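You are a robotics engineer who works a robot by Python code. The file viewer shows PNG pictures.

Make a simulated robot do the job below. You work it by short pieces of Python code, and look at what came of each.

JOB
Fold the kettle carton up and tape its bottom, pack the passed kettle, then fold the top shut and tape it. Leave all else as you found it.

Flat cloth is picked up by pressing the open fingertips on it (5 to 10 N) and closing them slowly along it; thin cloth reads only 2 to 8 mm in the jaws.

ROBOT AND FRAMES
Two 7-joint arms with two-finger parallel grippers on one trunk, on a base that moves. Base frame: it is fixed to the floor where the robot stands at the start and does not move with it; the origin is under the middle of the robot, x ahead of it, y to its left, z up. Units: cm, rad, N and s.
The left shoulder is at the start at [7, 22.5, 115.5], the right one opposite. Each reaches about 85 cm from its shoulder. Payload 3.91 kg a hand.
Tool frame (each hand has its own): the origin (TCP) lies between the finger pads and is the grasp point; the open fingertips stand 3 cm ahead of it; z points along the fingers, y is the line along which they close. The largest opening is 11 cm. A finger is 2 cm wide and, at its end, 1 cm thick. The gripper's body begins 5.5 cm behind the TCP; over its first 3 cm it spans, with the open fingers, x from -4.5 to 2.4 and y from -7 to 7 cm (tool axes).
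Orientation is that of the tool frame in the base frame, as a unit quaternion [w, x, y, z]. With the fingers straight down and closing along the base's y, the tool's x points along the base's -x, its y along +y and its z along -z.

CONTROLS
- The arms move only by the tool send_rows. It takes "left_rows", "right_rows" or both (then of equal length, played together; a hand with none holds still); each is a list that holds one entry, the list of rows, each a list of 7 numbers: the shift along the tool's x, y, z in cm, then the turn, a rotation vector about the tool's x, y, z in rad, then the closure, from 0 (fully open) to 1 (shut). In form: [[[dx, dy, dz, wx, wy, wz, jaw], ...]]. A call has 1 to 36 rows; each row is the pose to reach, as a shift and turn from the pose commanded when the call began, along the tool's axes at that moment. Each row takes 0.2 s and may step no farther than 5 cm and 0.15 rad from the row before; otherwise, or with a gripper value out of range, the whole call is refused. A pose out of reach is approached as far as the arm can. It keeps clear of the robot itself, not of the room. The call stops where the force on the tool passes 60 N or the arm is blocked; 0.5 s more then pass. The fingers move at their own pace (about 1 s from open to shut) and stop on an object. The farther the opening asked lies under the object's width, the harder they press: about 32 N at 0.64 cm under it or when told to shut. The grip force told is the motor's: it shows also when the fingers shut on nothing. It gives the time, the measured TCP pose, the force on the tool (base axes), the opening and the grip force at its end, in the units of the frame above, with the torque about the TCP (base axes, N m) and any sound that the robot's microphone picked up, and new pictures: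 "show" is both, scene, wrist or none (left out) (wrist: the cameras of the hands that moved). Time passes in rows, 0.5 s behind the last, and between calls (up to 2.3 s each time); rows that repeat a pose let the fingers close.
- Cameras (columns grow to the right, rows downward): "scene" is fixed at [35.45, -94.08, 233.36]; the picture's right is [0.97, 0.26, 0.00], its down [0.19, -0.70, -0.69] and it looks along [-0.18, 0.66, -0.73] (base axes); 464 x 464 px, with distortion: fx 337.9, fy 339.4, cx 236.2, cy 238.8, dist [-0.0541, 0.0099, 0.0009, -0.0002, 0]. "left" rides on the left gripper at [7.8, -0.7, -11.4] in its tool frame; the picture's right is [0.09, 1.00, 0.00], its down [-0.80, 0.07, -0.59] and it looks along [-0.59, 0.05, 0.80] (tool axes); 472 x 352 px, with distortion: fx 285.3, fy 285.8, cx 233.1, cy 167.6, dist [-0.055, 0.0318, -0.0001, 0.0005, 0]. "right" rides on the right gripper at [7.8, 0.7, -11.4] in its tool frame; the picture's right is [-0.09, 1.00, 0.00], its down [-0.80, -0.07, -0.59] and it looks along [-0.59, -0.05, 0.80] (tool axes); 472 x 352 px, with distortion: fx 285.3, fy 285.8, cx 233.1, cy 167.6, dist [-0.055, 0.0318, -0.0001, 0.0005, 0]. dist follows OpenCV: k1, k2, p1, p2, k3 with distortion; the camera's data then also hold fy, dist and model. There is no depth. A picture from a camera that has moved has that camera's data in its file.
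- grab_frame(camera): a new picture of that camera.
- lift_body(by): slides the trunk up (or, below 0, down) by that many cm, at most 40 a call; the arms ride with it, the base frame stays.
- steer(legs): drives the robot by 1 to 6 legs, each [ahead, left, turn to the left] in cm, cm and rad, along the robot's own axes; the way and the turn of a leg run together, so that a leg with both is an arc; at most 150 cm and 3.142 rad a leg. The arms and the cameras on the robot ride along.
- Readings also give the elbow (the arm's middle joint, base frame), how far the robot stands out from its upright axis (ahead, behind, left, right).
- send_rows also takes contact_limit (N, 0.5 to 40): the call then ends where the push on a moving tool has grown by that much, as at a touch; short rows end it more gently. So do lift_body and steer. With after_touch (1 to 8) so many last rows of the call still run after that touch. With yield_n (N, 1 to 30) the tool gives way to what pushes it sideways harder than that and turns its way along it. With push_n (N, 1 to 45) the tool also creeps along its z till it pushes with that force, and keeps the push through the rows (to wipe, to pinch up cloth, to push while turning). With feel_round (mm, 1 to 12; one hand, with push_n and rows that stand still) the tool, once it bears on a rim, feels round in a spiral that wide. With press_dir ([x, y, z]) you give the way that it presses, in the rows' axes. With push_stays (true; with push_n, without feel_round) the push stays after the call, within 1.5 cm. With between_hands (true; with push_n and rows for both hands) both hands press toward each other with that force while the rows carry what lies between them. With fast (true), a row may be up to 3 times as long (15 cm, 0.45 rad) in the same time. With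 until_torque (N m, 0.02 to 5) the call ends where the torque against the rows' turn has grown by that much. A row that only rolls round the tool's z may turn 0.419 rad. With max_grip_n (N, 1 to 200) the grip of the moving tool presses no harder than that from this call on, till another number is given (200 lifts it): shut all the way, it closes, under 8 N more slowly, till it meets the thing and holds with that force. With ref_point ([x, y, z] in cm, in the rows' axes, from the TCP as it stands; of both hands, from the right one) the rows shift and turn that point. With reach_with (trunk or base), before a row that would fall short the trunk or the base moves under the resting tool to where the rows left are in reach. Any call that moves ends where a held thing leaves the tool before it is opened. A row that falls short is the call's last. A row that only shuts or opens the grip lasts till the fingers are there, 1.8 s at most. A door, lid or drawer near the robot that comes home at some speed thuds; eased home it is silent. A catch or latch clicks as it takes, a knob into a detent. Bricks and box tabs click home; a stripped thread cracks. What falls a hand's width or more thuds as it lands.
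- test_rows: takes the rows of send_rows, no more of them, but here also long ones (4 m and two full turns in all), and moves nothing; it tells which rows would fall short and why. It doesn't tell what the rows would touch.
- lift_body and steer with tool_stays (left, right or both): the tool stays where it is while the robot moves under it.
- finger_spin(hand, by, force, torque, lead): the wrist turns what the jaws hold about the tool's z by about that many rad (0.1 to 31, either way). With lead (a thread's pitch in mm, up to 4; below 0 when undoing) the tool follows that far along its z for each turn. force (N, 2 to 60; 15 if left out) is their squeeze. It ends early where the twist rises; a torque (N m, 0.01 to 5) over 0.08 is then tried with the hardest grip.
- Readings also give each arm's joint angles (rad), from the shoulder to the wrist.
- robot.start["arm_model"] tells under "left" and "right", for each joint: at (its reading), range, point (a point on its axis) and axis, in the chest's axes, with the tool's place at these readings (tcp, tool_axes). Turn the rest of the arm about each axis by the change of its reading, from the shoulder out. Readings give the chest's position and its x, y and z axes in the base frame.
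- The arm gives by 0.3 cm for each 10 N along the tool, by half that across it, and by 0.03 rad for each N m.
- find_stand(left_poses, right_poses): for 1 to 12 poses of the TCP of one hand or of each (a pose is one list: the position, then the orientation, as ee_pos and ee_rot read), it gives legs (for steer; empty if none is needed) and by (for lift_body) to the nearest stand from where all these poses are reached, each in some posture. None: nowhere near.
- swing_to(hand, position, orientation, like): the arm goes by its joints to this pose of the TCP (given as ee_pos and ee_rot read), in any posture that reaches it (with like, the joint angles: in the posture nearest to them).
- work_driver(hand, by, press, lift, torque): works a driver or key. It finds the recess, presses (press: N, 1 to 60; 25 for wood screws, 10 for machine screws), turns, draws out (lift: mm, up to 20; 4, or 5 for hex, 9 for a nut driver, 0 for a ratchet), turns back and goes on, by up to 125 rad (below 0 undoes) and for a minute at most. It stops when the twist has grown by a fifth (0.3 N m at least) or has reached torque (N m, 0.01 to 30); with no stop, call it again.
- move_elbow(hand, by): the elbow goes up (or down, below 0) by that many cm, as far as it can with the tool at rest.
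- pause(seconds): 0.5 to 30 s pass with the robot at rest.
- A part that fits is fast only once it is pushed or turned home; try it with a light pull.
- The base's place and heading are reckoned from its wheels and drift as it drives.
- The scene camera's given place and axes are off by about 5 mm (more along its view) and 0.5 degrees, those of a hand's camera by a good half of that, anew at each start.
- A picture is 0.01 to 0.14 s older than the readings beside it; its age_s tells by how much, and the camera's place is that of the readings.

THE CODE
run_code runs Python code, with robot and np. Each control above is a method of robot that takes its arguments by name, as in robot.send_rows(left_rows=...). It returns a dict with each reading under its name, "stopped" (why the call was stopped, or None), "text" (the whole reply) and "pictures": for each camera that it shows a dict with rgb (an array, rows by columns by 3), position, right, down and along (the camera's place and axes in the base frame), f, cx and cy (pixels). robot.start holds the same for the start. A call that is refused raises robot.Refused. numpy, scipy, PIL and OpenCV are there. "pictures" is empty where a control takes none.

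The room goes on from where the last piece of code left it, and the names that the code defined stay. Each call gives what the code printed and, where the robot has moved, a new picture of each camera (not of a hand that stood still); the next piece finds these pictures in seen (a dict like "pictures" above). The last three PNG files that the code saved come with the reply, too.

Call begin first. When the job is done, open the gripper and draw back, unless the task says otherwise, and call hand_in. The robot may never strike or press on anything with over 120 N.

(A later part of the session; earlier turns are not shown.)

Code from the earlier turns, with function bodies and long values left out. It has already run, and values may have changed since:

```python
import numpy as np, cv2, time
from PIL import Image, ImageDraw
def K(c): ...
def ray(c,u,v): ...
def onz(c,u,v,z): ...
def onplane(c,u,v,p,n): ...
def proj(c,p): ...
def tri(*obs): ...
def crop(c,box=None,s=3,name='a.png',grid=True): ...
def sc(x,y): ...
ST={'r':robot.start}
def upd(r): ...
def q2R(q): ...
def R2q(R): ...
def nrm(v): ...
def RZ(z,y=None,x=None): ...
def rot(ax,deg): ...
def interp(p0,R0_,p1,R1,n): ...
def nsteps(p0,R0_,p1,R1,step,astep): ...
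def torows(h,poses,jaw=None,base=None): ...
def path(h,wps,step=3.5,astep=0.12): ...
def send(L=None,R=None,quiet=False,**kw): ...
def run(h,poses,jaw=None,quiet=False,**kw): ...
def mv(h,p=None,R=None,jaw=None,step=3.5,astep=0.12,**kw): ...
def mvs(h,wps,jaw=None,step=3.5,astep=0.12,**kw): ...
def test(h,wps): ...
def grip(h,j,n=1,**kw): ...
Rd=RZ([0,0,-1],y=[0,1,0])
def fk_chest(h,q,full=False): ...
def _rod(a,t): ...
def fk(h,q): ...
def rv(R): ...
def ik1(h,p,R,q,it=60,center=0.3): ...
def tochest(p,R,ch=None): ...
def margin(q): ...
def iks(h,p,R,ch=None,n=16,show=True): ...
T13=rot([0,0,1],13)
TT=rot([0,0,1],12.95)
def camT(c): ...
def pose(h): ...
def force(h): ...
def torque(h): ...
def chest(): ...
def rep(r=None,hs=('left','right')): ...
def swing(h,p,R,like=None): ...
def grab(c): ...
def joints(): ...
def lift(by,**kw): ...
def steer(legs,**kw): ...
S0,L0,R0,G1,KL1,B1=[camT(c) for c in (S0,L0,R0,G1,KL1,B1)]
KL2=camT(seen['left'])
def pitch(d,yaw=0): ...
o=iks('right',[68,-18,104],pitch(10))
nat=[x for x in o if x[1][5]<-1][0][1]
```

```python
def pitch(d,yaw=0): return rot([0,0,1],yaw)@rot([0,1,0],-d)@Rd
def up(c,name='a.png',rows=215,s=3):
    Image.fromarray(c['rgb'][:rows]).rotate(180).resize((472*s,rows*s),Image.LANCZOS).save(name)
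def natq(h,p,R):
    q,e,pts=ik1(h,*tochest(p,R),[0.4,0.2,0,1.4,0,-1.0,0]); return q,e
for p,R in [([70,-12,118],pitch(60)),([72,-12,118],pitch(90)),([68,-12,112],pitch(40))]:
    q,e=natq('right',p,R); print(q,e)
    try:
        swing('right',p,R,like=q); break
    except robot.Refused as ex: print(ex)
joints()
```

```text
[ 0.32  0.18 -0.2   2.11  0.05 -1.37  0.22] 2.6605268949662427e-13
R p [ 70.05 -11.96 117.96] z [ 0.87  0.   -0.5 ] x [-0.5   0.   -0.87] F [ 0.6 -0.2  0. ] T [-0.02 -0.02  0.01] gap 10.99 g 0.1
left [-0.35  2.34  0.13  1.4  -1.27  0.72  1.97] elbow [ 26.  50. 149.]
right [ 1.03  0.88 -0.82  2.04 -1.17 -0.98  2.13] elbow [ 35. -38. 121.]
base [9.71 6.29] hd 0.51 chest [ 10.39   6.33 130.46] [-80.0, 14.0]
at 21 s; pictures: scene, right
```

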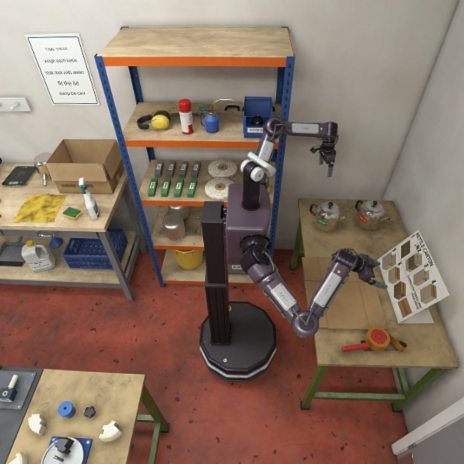

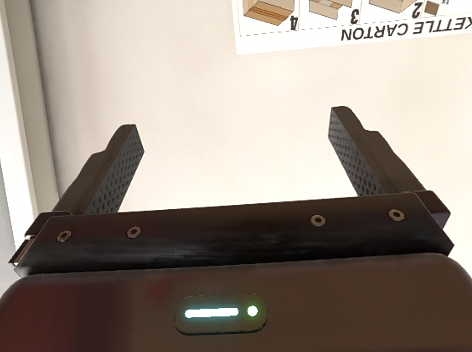

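```python
upd(robot.move_elbow(hand='right',by=-12)); joints()
test('right',[([74,-18,98],pitch(8))])
r=mv('right',[74,-18,98],pitch(8),show='wrist'); G3=camT(r['pictures']['right']); up(G3); joints()
```

```text
left [-0.35  2.34  0.13  1.4  -1.27  0.72  1.97] elbow [ 26.  50. 150.]
right [ 0.56  0.45 -0.2   2.04 -1.16 -1.26  1.55] elbow [ 33. -29. 108.]
base [9.71 6.29] hd 0.51 chest [ 10.47   6.28 130.5 ] [-80.0, 14.0]
every row is in reach
R p [ 73.84 -18.03  98.01] z [ 0.14 -0.01 -0.99] x [-0.99  0.   -0.14] F [0.2 0.1 0.5] T [-0.01  0.    0.  ] gap 10.99 g 0.0
left [-0.34  2.34  0.13  1.4  -1.27  0.72  1.97] elbow [ 26.  50. 150.]
right [ 0.73 -0.02  0.31  1.13 -1.04 -1.8   0.79] elbow [ 39. -16. 109.]
base [9.71 6.29] hd 0.51 chest [ 10.7    6.33 130.39] [-80.0, 14.0]
at 24 s; pictures: scene, right, a.png
```

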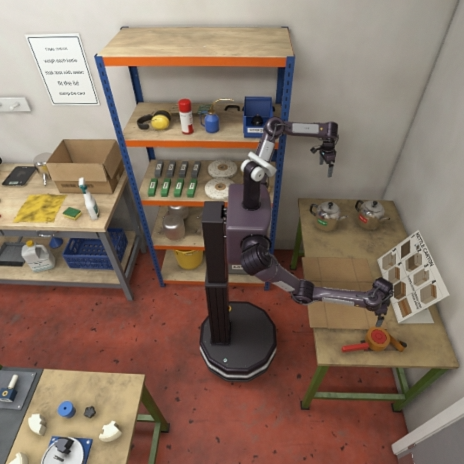

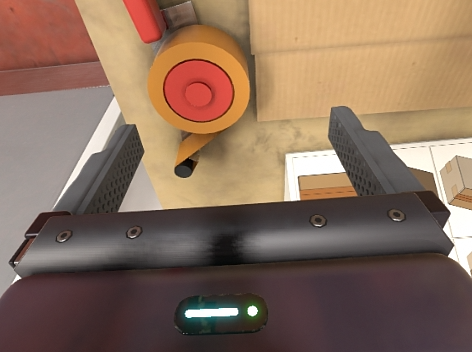

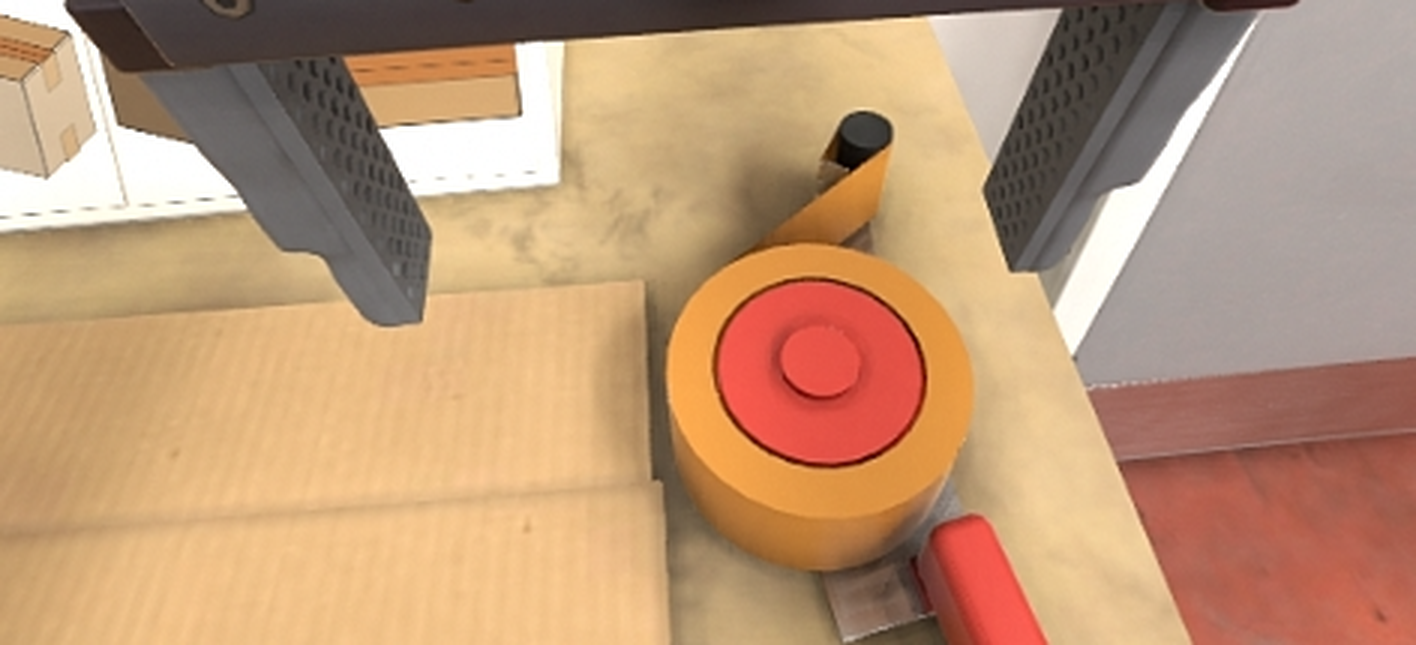

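```python
r=mv('right',[81,-22,90],pitch(18),show='wrist'); G4=camT(r['pictures']['right']); crop(G4,(120,0,340,200),5,'a.png'); joints()
r=mv('right',[68,-22,96],pitch(-3),show='wrist'); G5=camT(r['pictures']['right']); crop(G5,(120,0,340,215),5,'b.png'); joints()
```

```text
R p [ 81.23 -22.18  90.2 ] z [ 0.31  0.01 -0.95] x [-0.95 -0.   -0.31] F [ 0.7  0.5 -0.2] T [-0.02  0.   -0.02] gap 10.99 g 0.0
left [-0.34  2.34  0.13  1.4  -1.27  0.72  1.97] elbow [ 26.  50. 150.]
right [ 0.85  0.24 -0.13  0.69 -0.68 -1.12  0.62] elbow [ 41. -23. 113.]
base [9.71 6.29] hd 0.51 chest [ 10.57   6.34 130.47] [-80.0, 14.0]
R p [ 68.04 -21.71  96.12] z [-0.05 -0.01 -1.  ] x [-1.    0.01  0.05] F [-0.1  0.5 -0.3] T [-0.01  0.    0.  ] gap 10.99 g 0.0
left [-0.34  2.34  0.13  1.4  -1.27  0.72  1.97] elbow [ 26.  50. 150.]
right [ 1.57  0.61 -1.85  1.11 -1.36  0.14  2.09] elbow [ 43. -32. 130.]
base [9.71 6.29] hd 0.51 chest [ 10.6    6.31 130.52] [-80.0, 14.0]
at 29 s; pictures: scene, right, a.png, b.png
```

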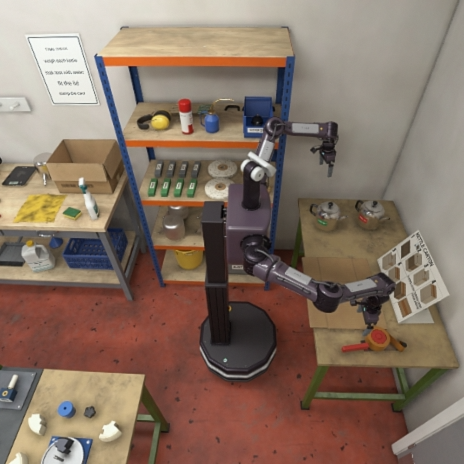

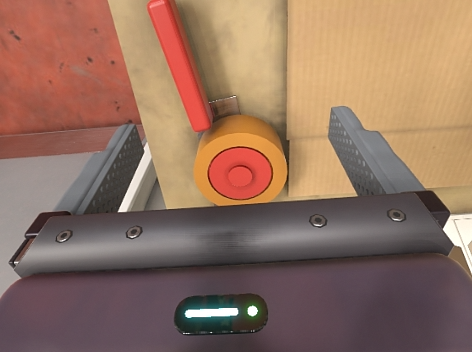

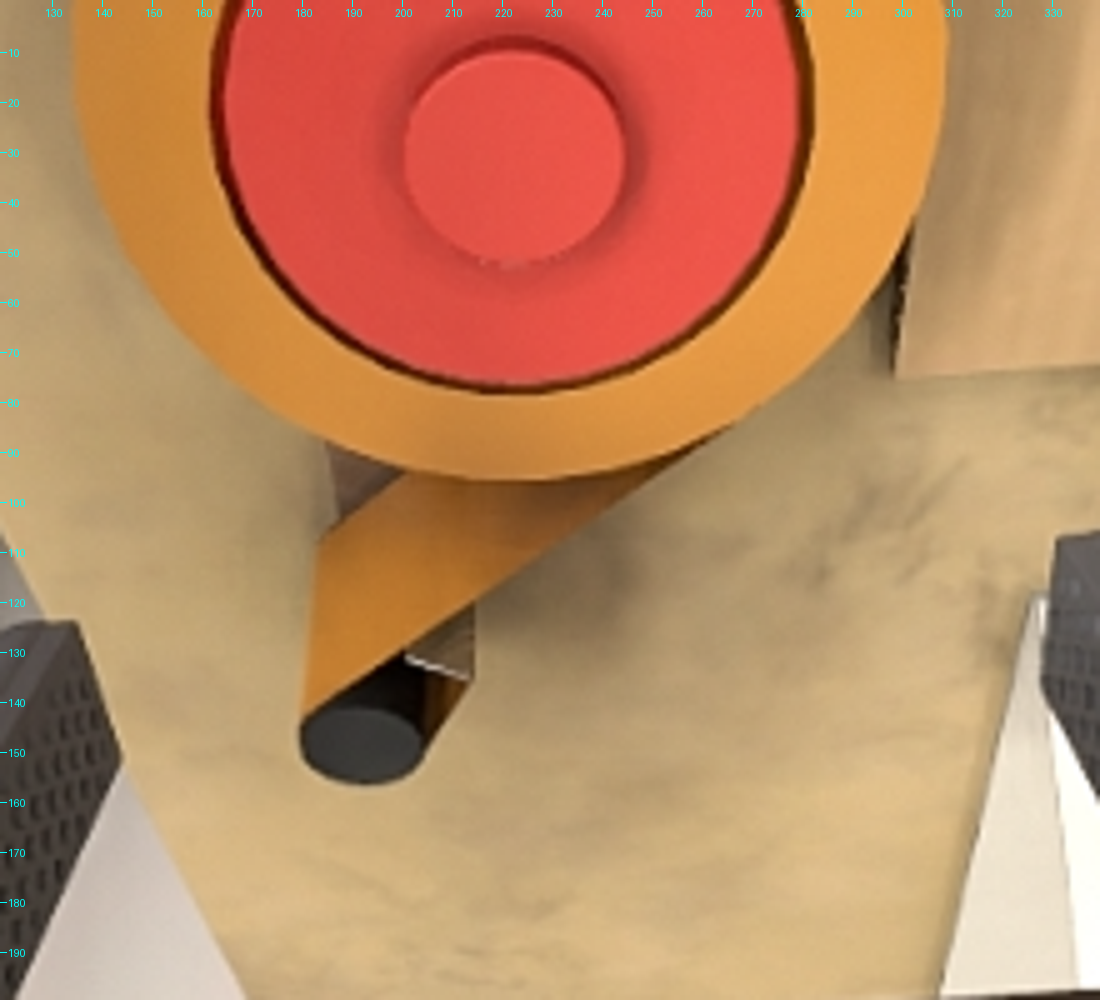

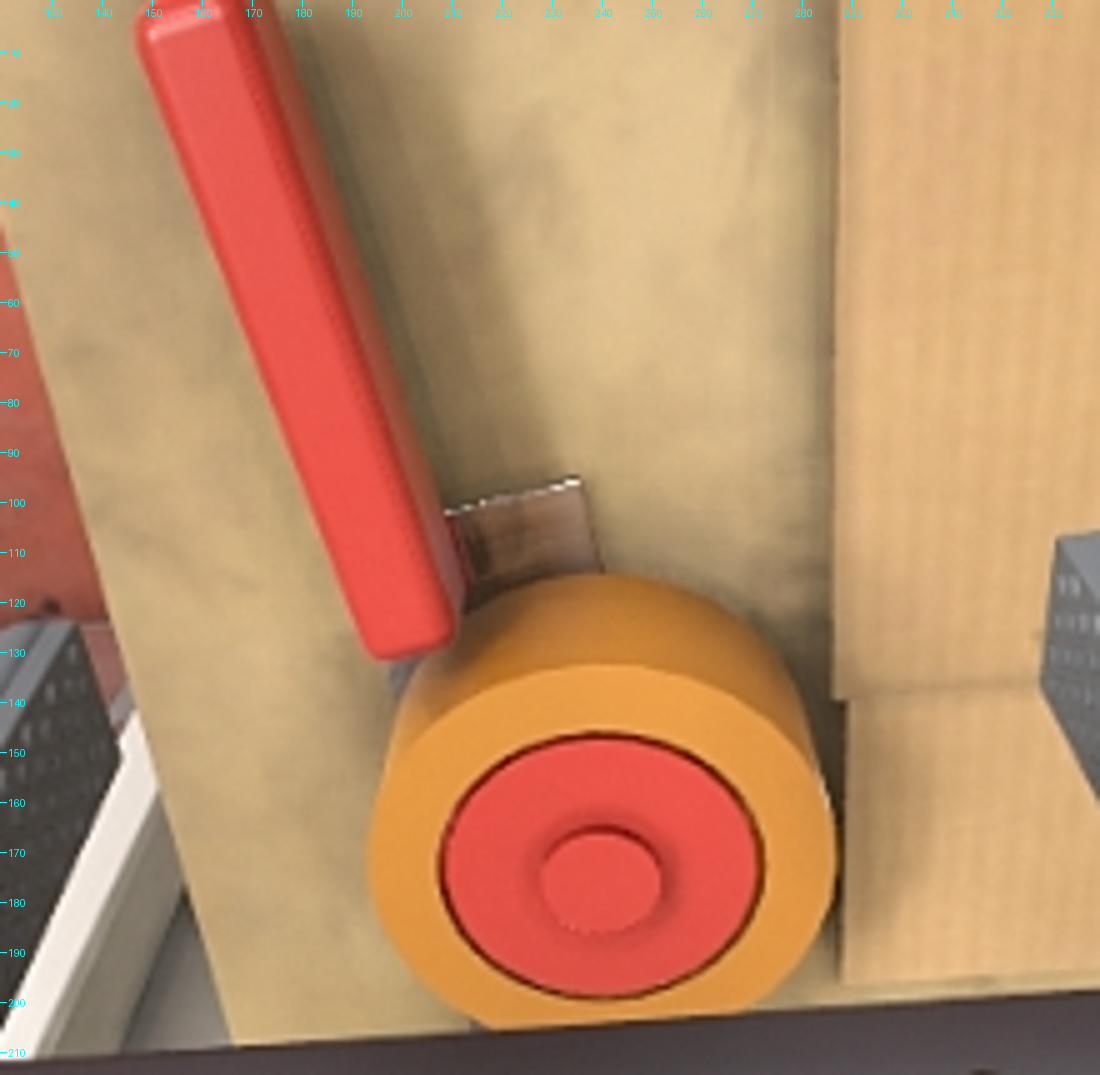

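```python
crop(G3,(110,0,290,200),5,'a.png')
print('knob',tri((G4,222.3,31),(G5,239.5,175.5),(G3,198.3,94)))
print('roller top',tri((G4,191.6,148.7),(G3,183,170.5)))
print('plate corner',tri((G5,235.3,95.5),(G3,190,1.5)))
print('carton far right',tri((G4,299,75),(G5,288,196.5),(G3,257,120.5)))
print('carton far crease',tri((G5,286.3,139.3),(G3,250.5,54)))
```

```text
knob (array([ 80.34, -22.59,  79.95]), [0.04, 0.07, 0.05])
roller top (array([ 90.64, -26.51,  81.43]), [0.13, 0.13])
plate corner (array([ 72.06, -22.39,  75.53]), [0.11, 0.11])
carton far right (array([ 87.16, -16.12,  76.31]), [0.13, 0.09, 0.04])
carton far crease (array([ 77.82, -16.52,  76.45]), [0.05, 0.05])
at 29 s; pictures: a.png
```

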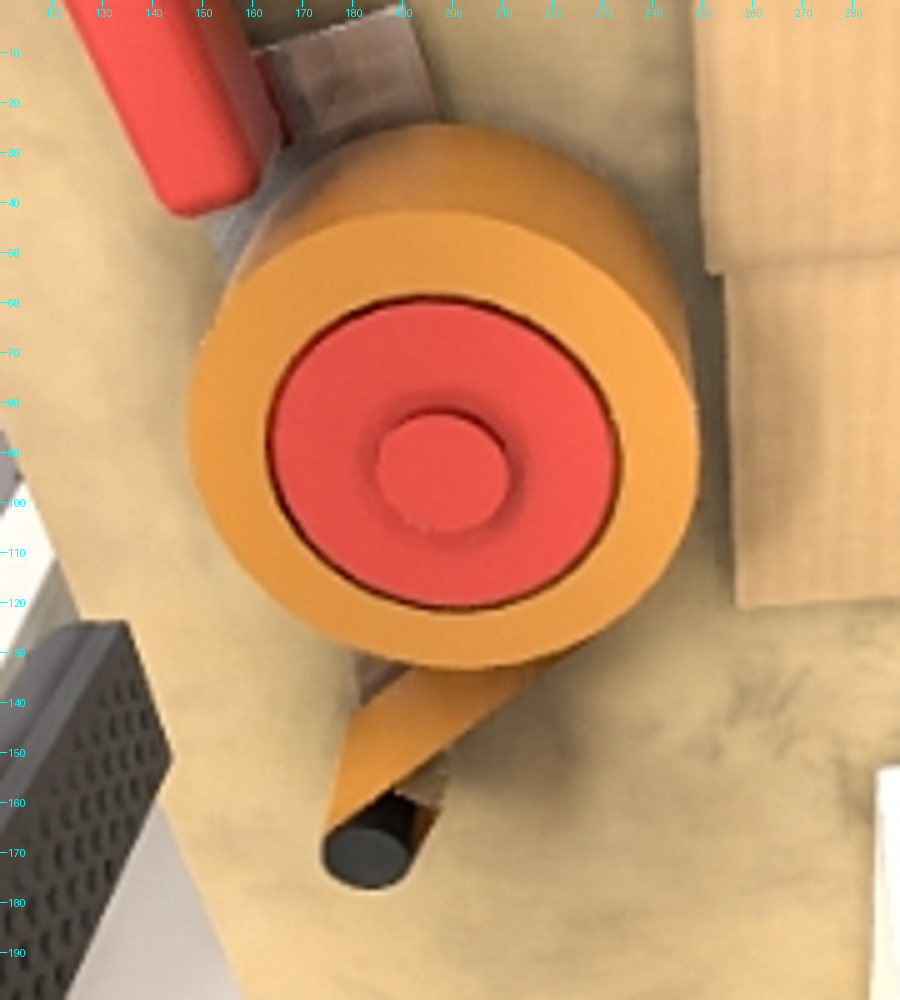

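```python
mv('right',[62,-22,104],pitch(10),quiet=True)
for p,R in [([66,36,116],pitch(60)),([72,36,118],pitch(90)),([68,36,112],pitch(40))]:
    q,e=natq('left',p,R); print(q,e)
    try:
        swing('left',p,R,like=q); break
    except robot.Refused as ex: print(ex)
joints()
Rc=RZ([np.cos(np.radians(8)),0,-np.sin(np.radians(8))],x=[0,0,1])
for p,R in [([44,14,76],Rc),([44,14,86],pitch(45)),([42,14,84],pitch(35))]:
    print(p); iks('left',p,R,n=10)
```

```text
[ 0.35 -0.19  0.56  2.14 -1.12 -1.32  0.55] 1.0733243510509395e-08
STOPPED: stopped (left hand): the arm was blocked (forearm on something outside); the commanded pose is now the measured one
L p [ 57.25  58.69 120.15] z [ 0.17 -0.08 -0.98] x [-0.98 -0.12 -0.16] F [ 0.9  0.3 -0.1] T [ 0.01  0.04 -0.02] gap 11.0 g 0.2
  extra {'the left forearm leant on something, up to 24 N': '', 'stops so far': 1, 'stopped (left hand)': 'the arm was blocked (forearm on something outside); the commanded pose is now the measured one'}
left [-0.27  2.2   0.09  1.45 -1.19  0.69  1.86] elbow [ 23.  53. 147.]
right [ 1.81  0.99 -1.9   1.76 -1.29 -0.02  2.34] elbow [ 35. -40. 134.]
base [9.71 6.29] hd 0.51 chest [ 10.46   6.13 130.67] [-80.1, 13.9]
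[44, 14, 76]
  m 0.33 [-0.25  0.16 -1.04  1.13  1.14  0.32 -2.58] elbow [ 10.  32. 102.]
  m 0.10 [-0.6  -0.3  -0.05  1.32 -0.12  0.69  2.77] elbow [  2.  19. 106.]
  m 0.00 [ 0.76 -0.06 -2.57  1.18 -0.96 -1.95  0.43] elbow [ 36.  26. 108.]
[44, 14, 86]
  m 0.48 [-0.47  0.28 -0.83  2.04  0.91 -0.62 -0.09] elbow [  5.  35. 104.]
  m 0.05 [ 1.2   0.44 -2.51  2.06  0.65 -1.44  1.75] elbow [ 42.  40. 119.]
[42, 14, 84]
  m 0.48 [-0.48  0.24 -0.81  2.03  0.92 -0.8  -0.13] elbow [  5.  34. 104.]
  m 0.44 [ 0.84  0.69 -2.09  2.07  0.48 -1.33  1.49] elbow [ 34.  46. 114.]
  m 0.40 [ 0.39  0.66 -1.73  2.02  1.06 -1.2   0.67] elbow [ 26.  45. 108.]
  m 0.18 [ 1.37  0.11 -2.39  2.01 -1.11 -1.1  -2.73] elbow [ 46.  31. 123.]
at 32 s; pictures: scene, right, left
```

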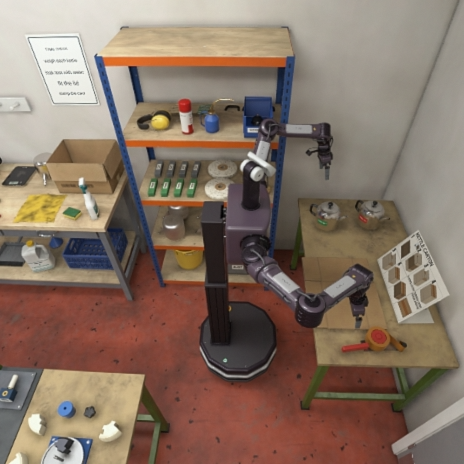

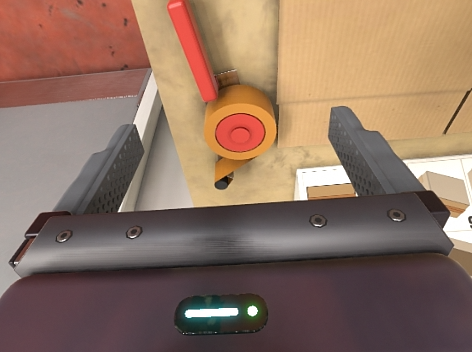

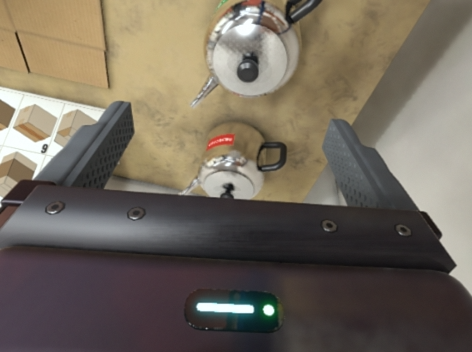

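```python
steer([[0,-12,0]])
joints()
S2=grab('scene')
a=np.hstack([S0['rgb'][20:260,90:310],S2['rgb'][20:260,90:310]])
Image.fromarray(a).resize((a.shape[1]*3,a.shape[0]*3),Image.BICUBIC).save('a.png')
```

```text
L p [ 57.27  46.5  120.14] z [ 0.17 -0.08 -0.98] x [-0.98 -0.12 -0.16] F [-0.   0.7  0.8] T [0.   0.01 0.  ] gap 11.0 g 0.0
R p [ 62.28 -34.31 103.98] z [ 0.17  0.   -0.98] x [-0.98 -0.01 -0.18] F [-0.3 -0.7  0.1] T [-0.03  0.02 -0.02] gap 10.99 g 0.2
  extra {'the left forearm leant on something, up to 4 N': '', 'stops so far': 1}
left [-0.27  2.2   0.1   1.45 -1.19  0.69  1.86] elbow [ 23.  40. 147.]
right [ 1.81  0.99 -1.9   1.76 -1.29 -0.02  2.34] elbow [ 35. -52. 134.]
base [10.39 -6.43] hd 0.63 chest [ 10.63  -6.23 130.55] [-80.1, 13.9]
at 34 s; pictures: scene, right, left, a.png
```

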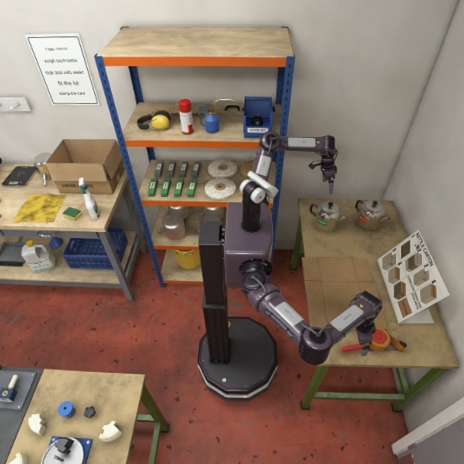

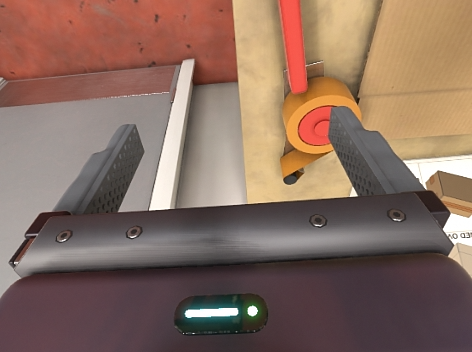

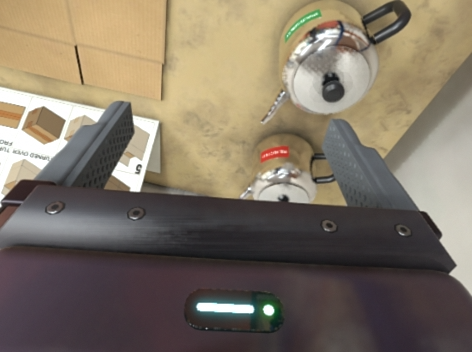

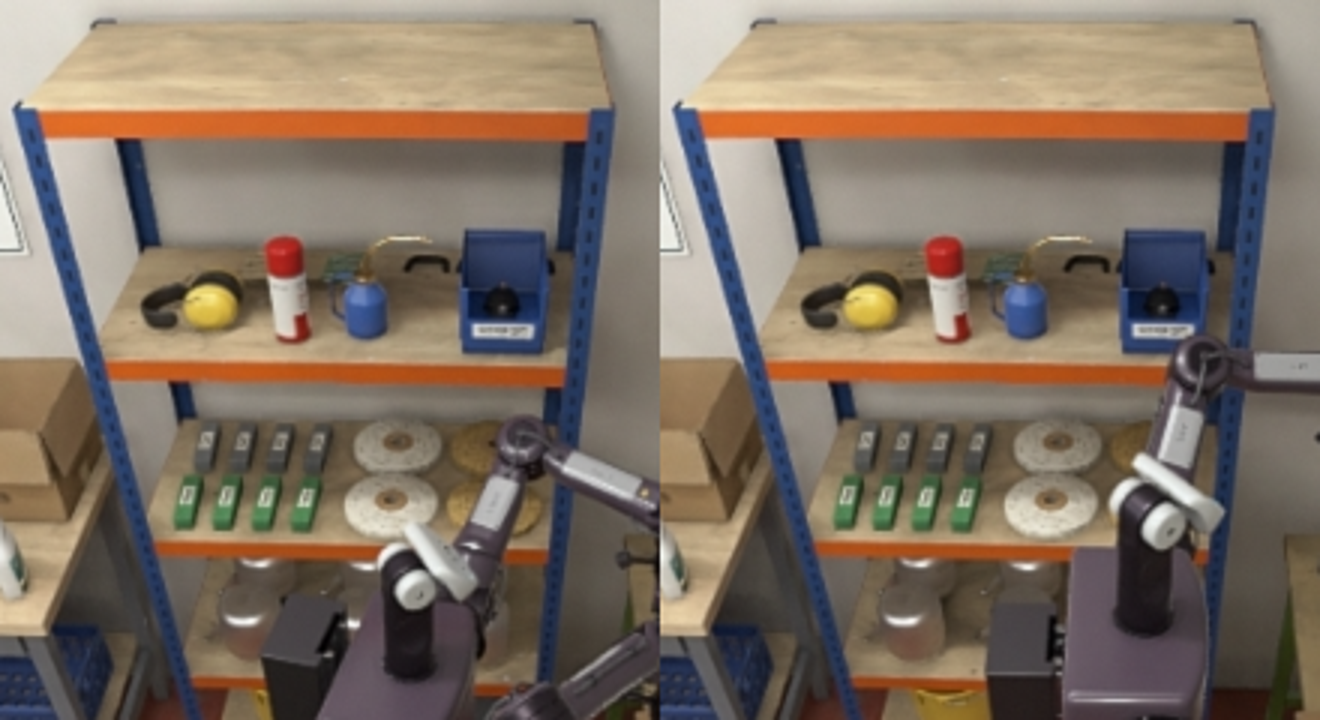

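```python
KL3=camT(seen['left']); G6=camT(seen['right'])
mv('left',[58,26,120],pitch(20),quiet=True); joints()
for p,R in [([68,18,116],pitch(60)),([72,18,118],pitch(90)),([68,18,112],pitch(40))]:
    q,e=natq('left',p,R); print(q,e)
    try:
        swing('left',p,R,like=q); break
    except robot.Refused as ex: print(ex)
joints()
```

```text
left [-0.25  2.22  0.42  2.04 -1.08  0.34  2.45] elbow [ 23.  40. 148.]
right [ 1.81  0.99 -1.9   1.76 -1.29 -0.02  2.34] elbow [ 35. -52. 134.]
base [10.4  -6.42] hd 0.63 chest [ 10.61  -6.19 130.55] [-80.1, 13.9]
[ 0.22  0.03  0.15  2.15 -0.54 -1.29  0.44] 1.2522149244333474e-11
L p [ 68.03  18.05 115.95] z [ 0.86  0.   -0.5 ] x [-0.5  -0.   -0.86] F [-0.   0.8 -0.3] T [0. 0. 0.] gap 11.0 g 0.0
  extra {'stops so far': 1}
left [ 0.65  1.   -0.5   2.13 -0.96 -0.91  1.85] elbow [ 28.  42. 118.]
right [ 1.8   0.99 -1.9   1.76 -1.29 -0.02  2.34] elbow [ 35. -52. 134.]
base [10.4  -6.42] hd 0.63 chest [ 10.65  -6.19 130.74] [-80.1, 13.9]
at 39 s; pictures: scene, left
```

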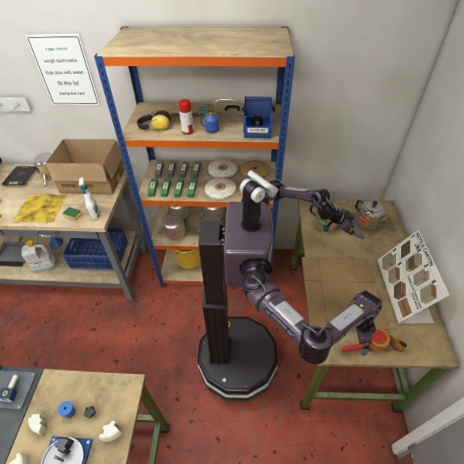

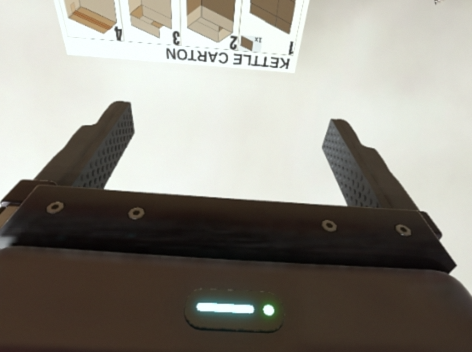

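```python
w=[([52,18,102],pitch(45)),([41,16,92],pitch(48)),([39,16,78],pitch(52))]
test('left',w)
r=mvs('left',w,show='wrist'); E1=camT(r['pictures']['left']); up(E1); joints()
```

```text
every row is in reach
L p [39.13 15.88 77.6 ] z [ 0.79 -0.   -0.61] x [-0.61  0.01 -0.79] F [ 0.7  0.7 -0.3] T [ 0.    0.   -0.02] gap 11.0 g 0.0
  extra {'stops so far': 1}
left [-0.25  0.9  -1.24  1.84  0.98 -0.39  0.71] elbow [ 12.  39. 111.]
right [ 1.81  0.98 -1.9   1.76 -1.29 -0.02  2.34] elbow [ 35. -52. 134.]
base [10.4  -6.42] hd 0.63 chest [ 10.48  -6.18 130.48] [-80.1, 13.9]
at 43 s; pictures: scene, left, a.png
```

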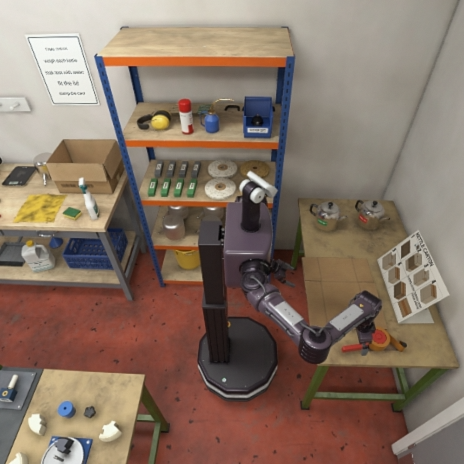

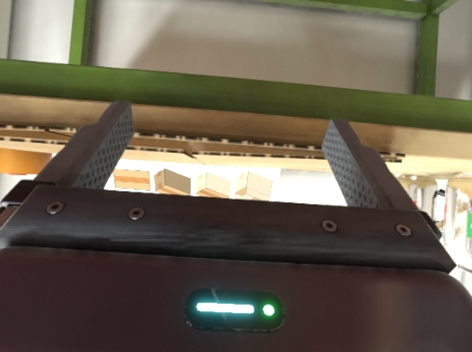

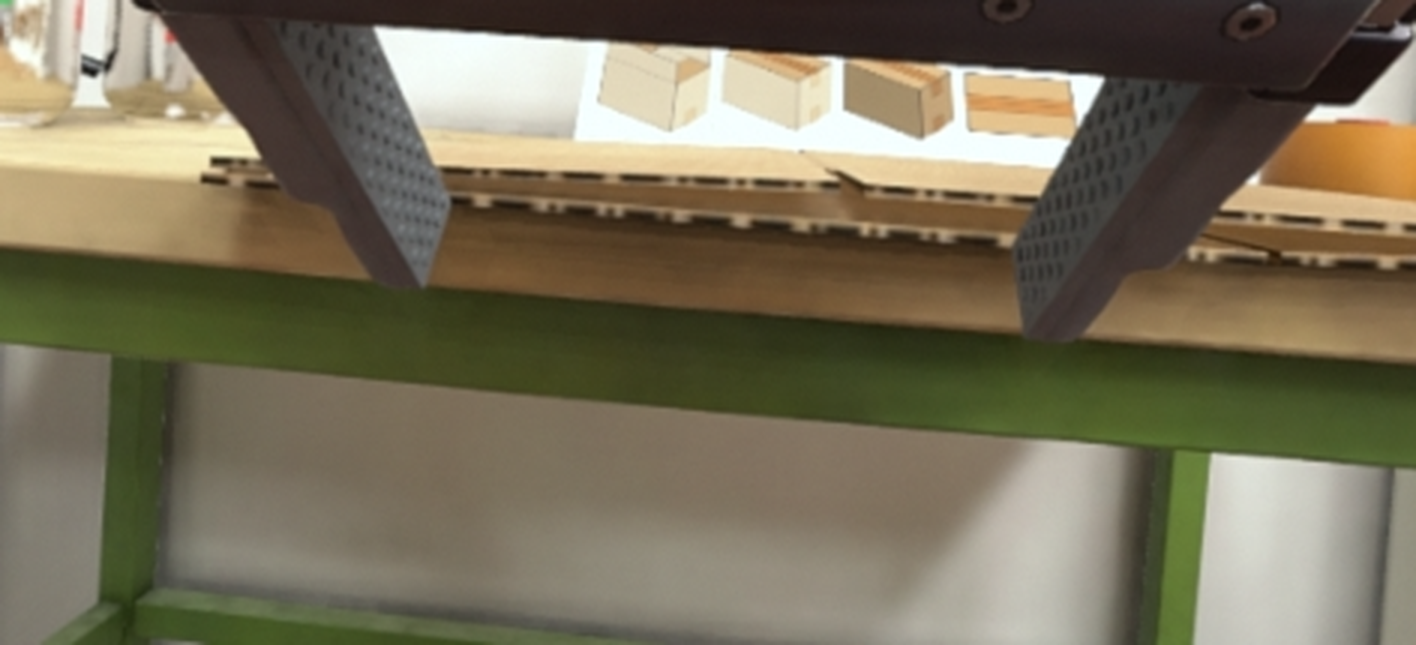

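```python
r=mv('left',[41,6,77],pitch(50),show='wrist'); E2=camT(r['pictures']['left'])
r=mv('left',[43,10,86],pitch(30),show='wrist'); E3=camT(r['pictures']['left'])
crop(E1,(130,110,420,180),5,'a.png');crop(E2,(0,100,472,190),3,'b.png');crop(E3,(0,0,472,215),3,'c.png')
```

```text
L p [41.12  6.24 77.13] z [ 0.76 -0.   -0.65] x [-0.65 -0.01 -0.76] F [-0.2  0.8  0.7] T [ 0.02 -0.02  0.  ] gap 11.0 g 0.0
  extra {'stops so far': 1}
L p [43.13 10.19 86.05] z [ 0.5   0.   -0.87] x [-0.87 -0.   -0.5 ] F [-0.4  0.9 -0.1] T [-0.02  0.03 -0.03] gap 11.0 g 0.1
  extra {'stops so far': 1}
at 46 s; pictures: scene, left, a.png, b.png, c.png
```

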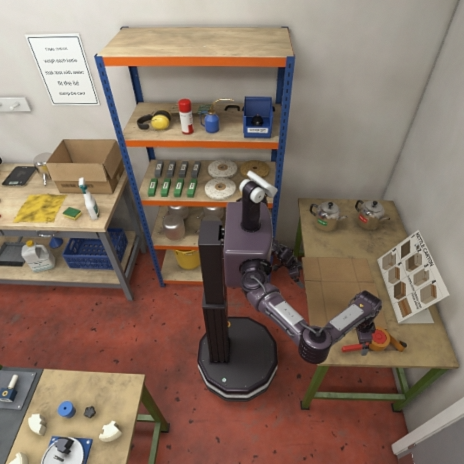

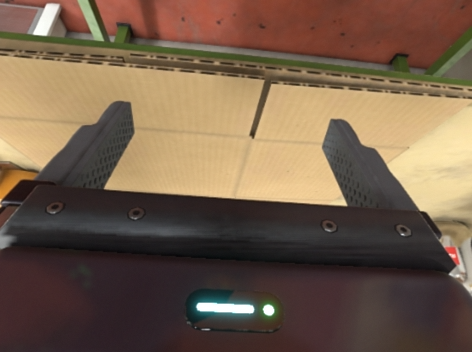

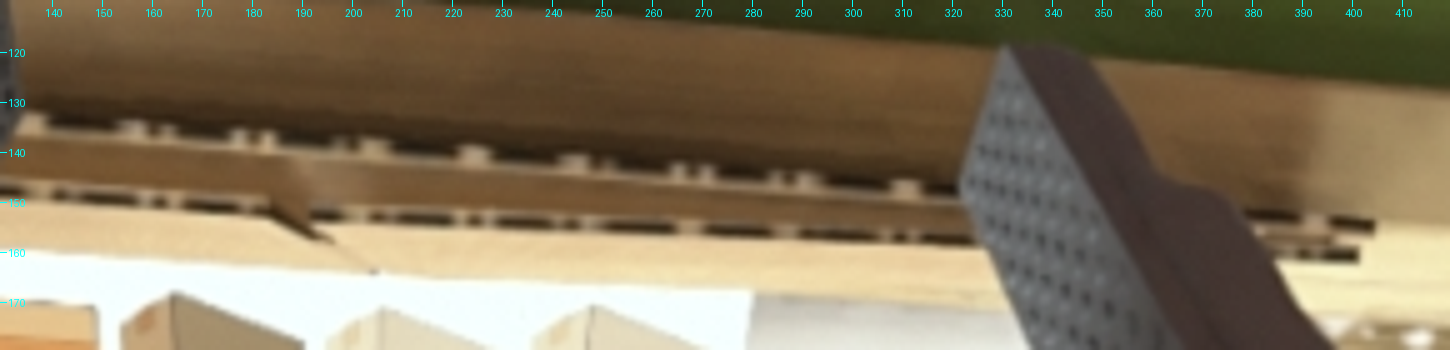

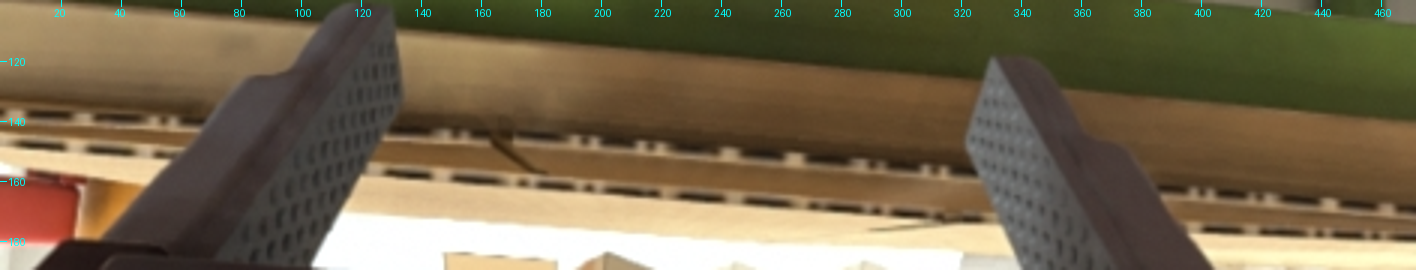

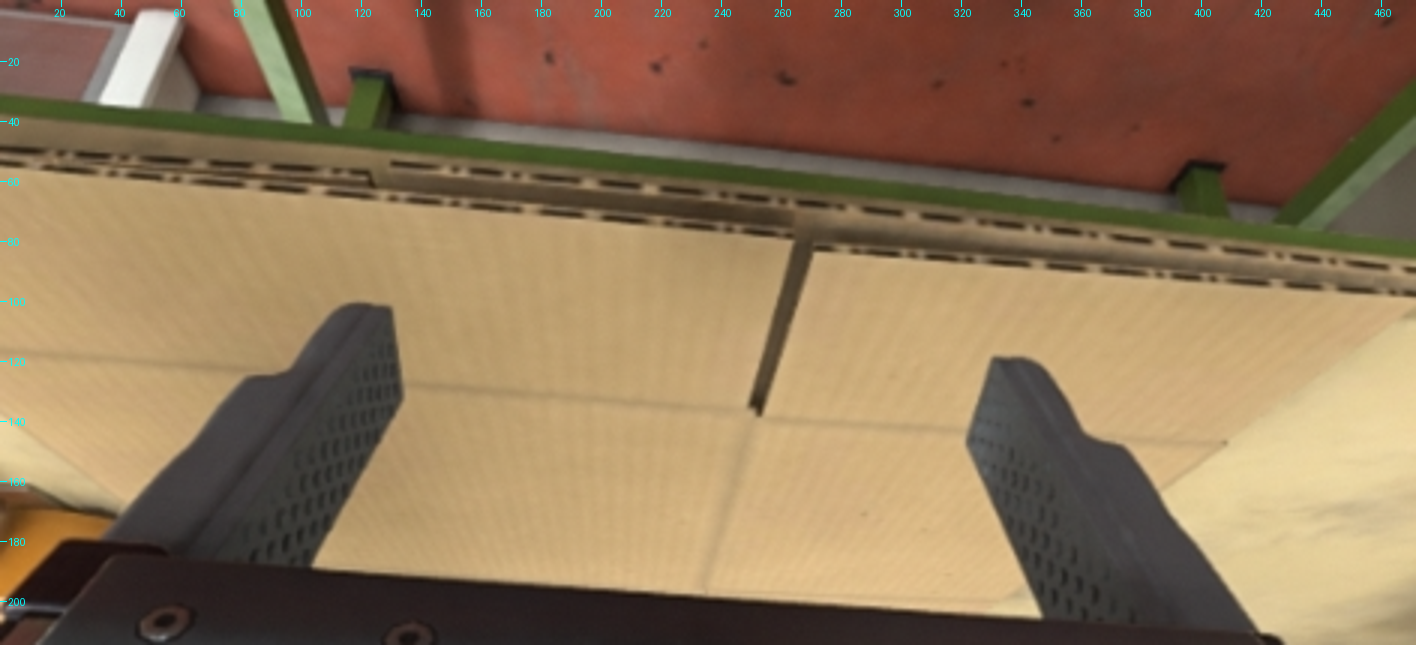

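```python
print('top long flap corner',tri((E3,264,79),(E1,183.5,151.5)))
print('top short flap corner',tri((E3,270.5,83),(E1,191.5,153.5)))
print('bottom long flap corner',tri((E3,129.5,55),(E2,167.5,146.5)))
print('slot end',tri((E3,251.5,136.5),(E1,204.5,164)), onz(E3,251.5,136.5,76.9))
print('crease left end',onz(E3,408.5,147,76.1),'far crease',onz(E3,235,198,76.9))
for nm,(u,v) in dict(botL=(404,156),botLb=(404,153.3),topL=(401,162),b_mid=(200,140.7),t_mid=(200,153.8),t_mid_under=(200,151)).items(): print(nm,onplane(E1,u,v,[47.9,0,0],[1,0,0]))
print('G6 far right',onz(G6,362,139,76.1))
crop(KL3,(0,0,472,215),3,'a.png');crop(KL1,(280,0,472,215),5,'b.png');crop(KL2,(140,0,332,215),5,'c.png')
```

```text
top long flap corner (array([47.66, 12.48, 76.86]), [0.06, 0.06])
top short flap corner (array([47.96, 13.07, 76.95]), [0.08, 0.08])
bottom long flap corner (array([47.32,  1.91, 75.97]), [0.13, 0.13])
slot end (array([56.13, 13.22, 77.32]), [0.61, 0.61]) [56.5 12.7 76.9]
crease left end [57.31 30.95 76.1 ] far crease [78.16 12.87 76.9 ]
botL [47.9  30.61 75.94]
botLb [47.9  30.6  75.72]
topL [47.9  30.38 76.46]
b_mid [47.9  13.74 75.93]
t_mid [47.9  13.82 76.96]
t_mid_under [47.9  13.8  76.74]
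G6 far right [ 86.88 -13.01  76.1 ]
at 46 s; pictures: a.png, b.png, c.png
```

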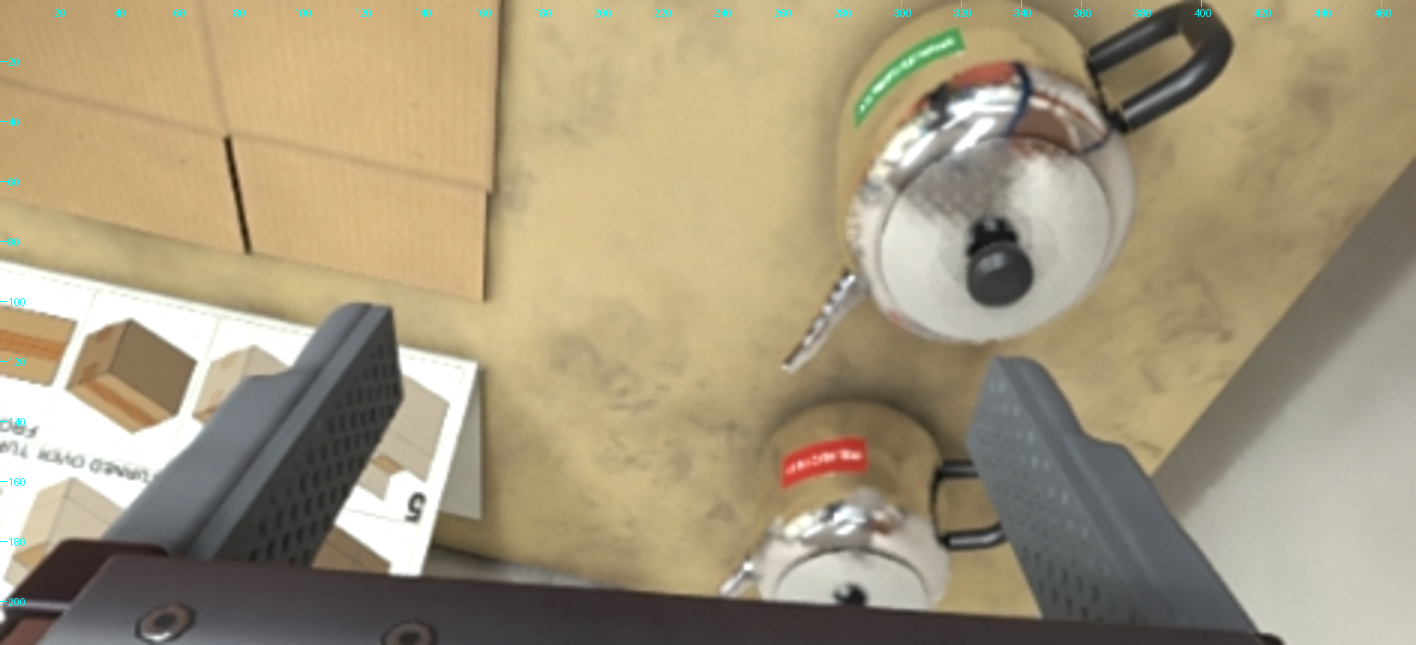

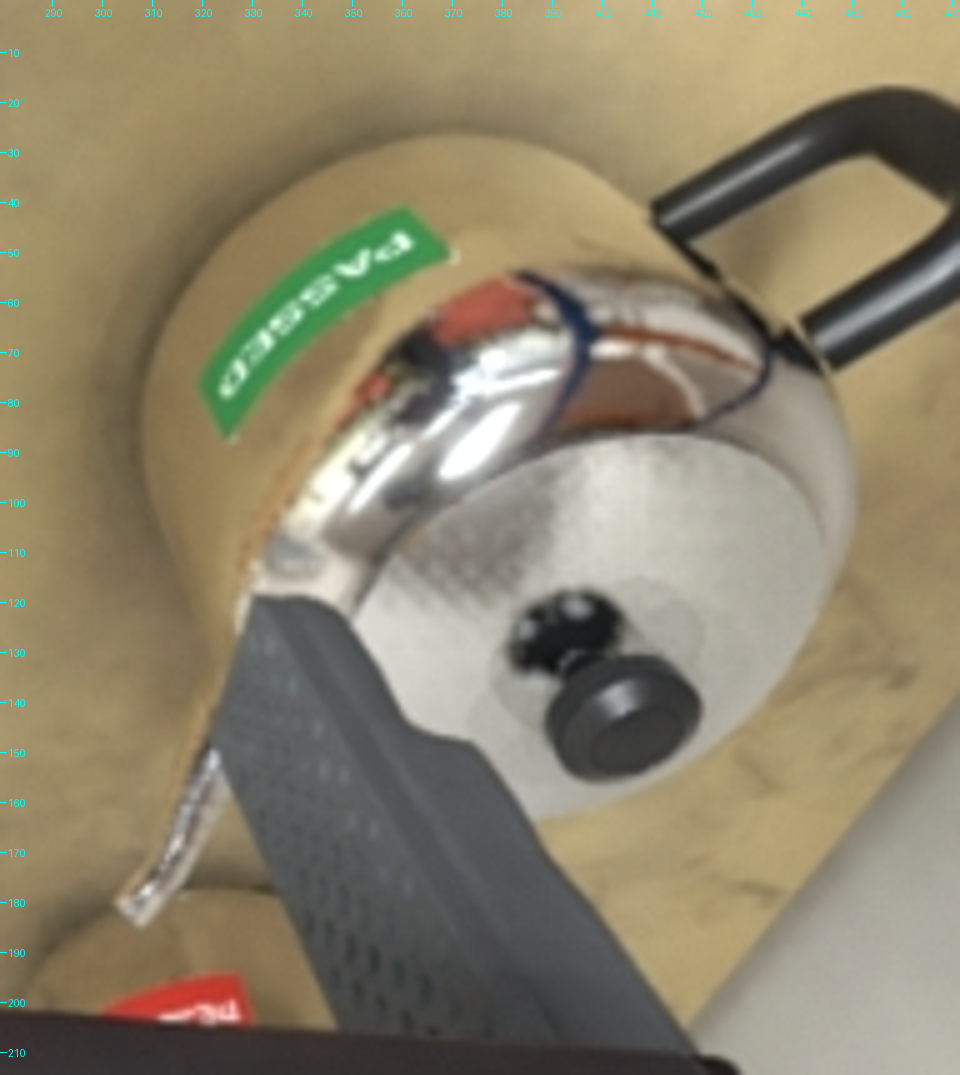

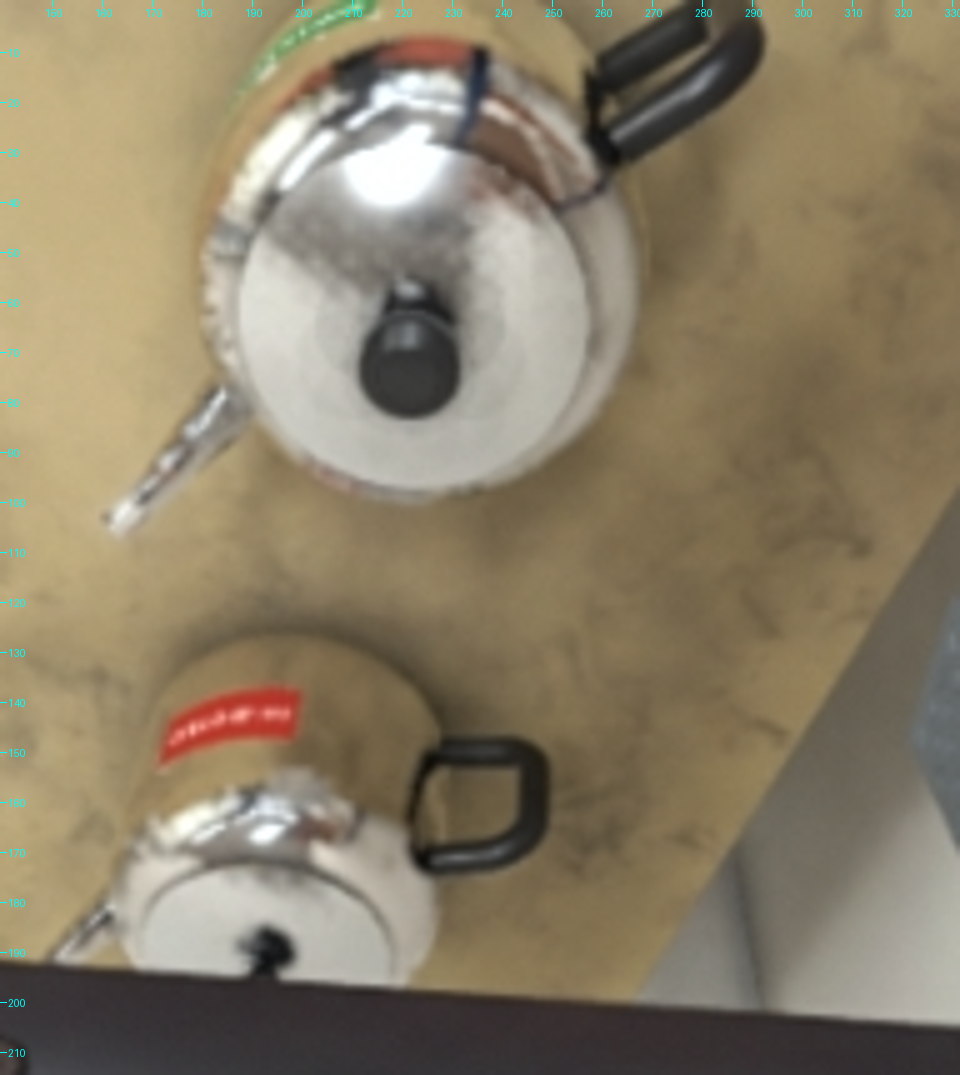

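```python
print('knob',tri((KL1,406,146),(KL2,221.5,74),(KL3,333,93)))
print('spout tip',tri((KL1,305.5,182),(KL2,162.5,104),(KL3,262.5,122)))
print('handle upper root',tri((KL1,443,68.5),(KL2,261,28),(KL3,372,40)))
print('handle lower root',tri((KL1,412,44),(KL2,260,15),(KL3,364,19)))
print('handle top corner',tri((KL2,288,7),(KL3,406,15)))
print('base pts',[onz(KL1,u,v,76.2) for u,v in [(372,26),(340,34),(316,58),(308,85),(400,33)]])
print('board corner',onz(KL3,157.5,120.5,75.8),'stand',onz(KL3,159,172,75.6))
print('board near right',onz(G3,285,153,75.8))
```

```text
knob (array([65.71, 59.19, 94.32]), [0.08, 0.07, 0.02])
spout tip (array([75.72, 51.67, 90.43]), [0.16, 0.18, 0.17])
handle upper root (array([59.61, 63.23, 87.97]), [0.13, 0.07, 0.19])
handle lower root (array([59.51, 63.69, 79.76]), [0.03, 0.05, 0.07])
handle top corner (array([55.9 , 66.05, 87.11]), [0.1, 0.1])
base pts [array([58.72, 59.2 , 76.2 ]), array([60.22, 55.12, 76.2 ]), array([63.9 , 52.69, 76.2 ]), array([68.23, 52.62, 76.2 ]), array([59.19, 63.52, 76.2 ])]
board corner [92.77 29.45 75.8 ] stand [111.69  29.96  75.6 ]
board near right [ 93.83 -12.05  75.8 ]
at 46 s; pictures: none, as the robot has not moved
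```

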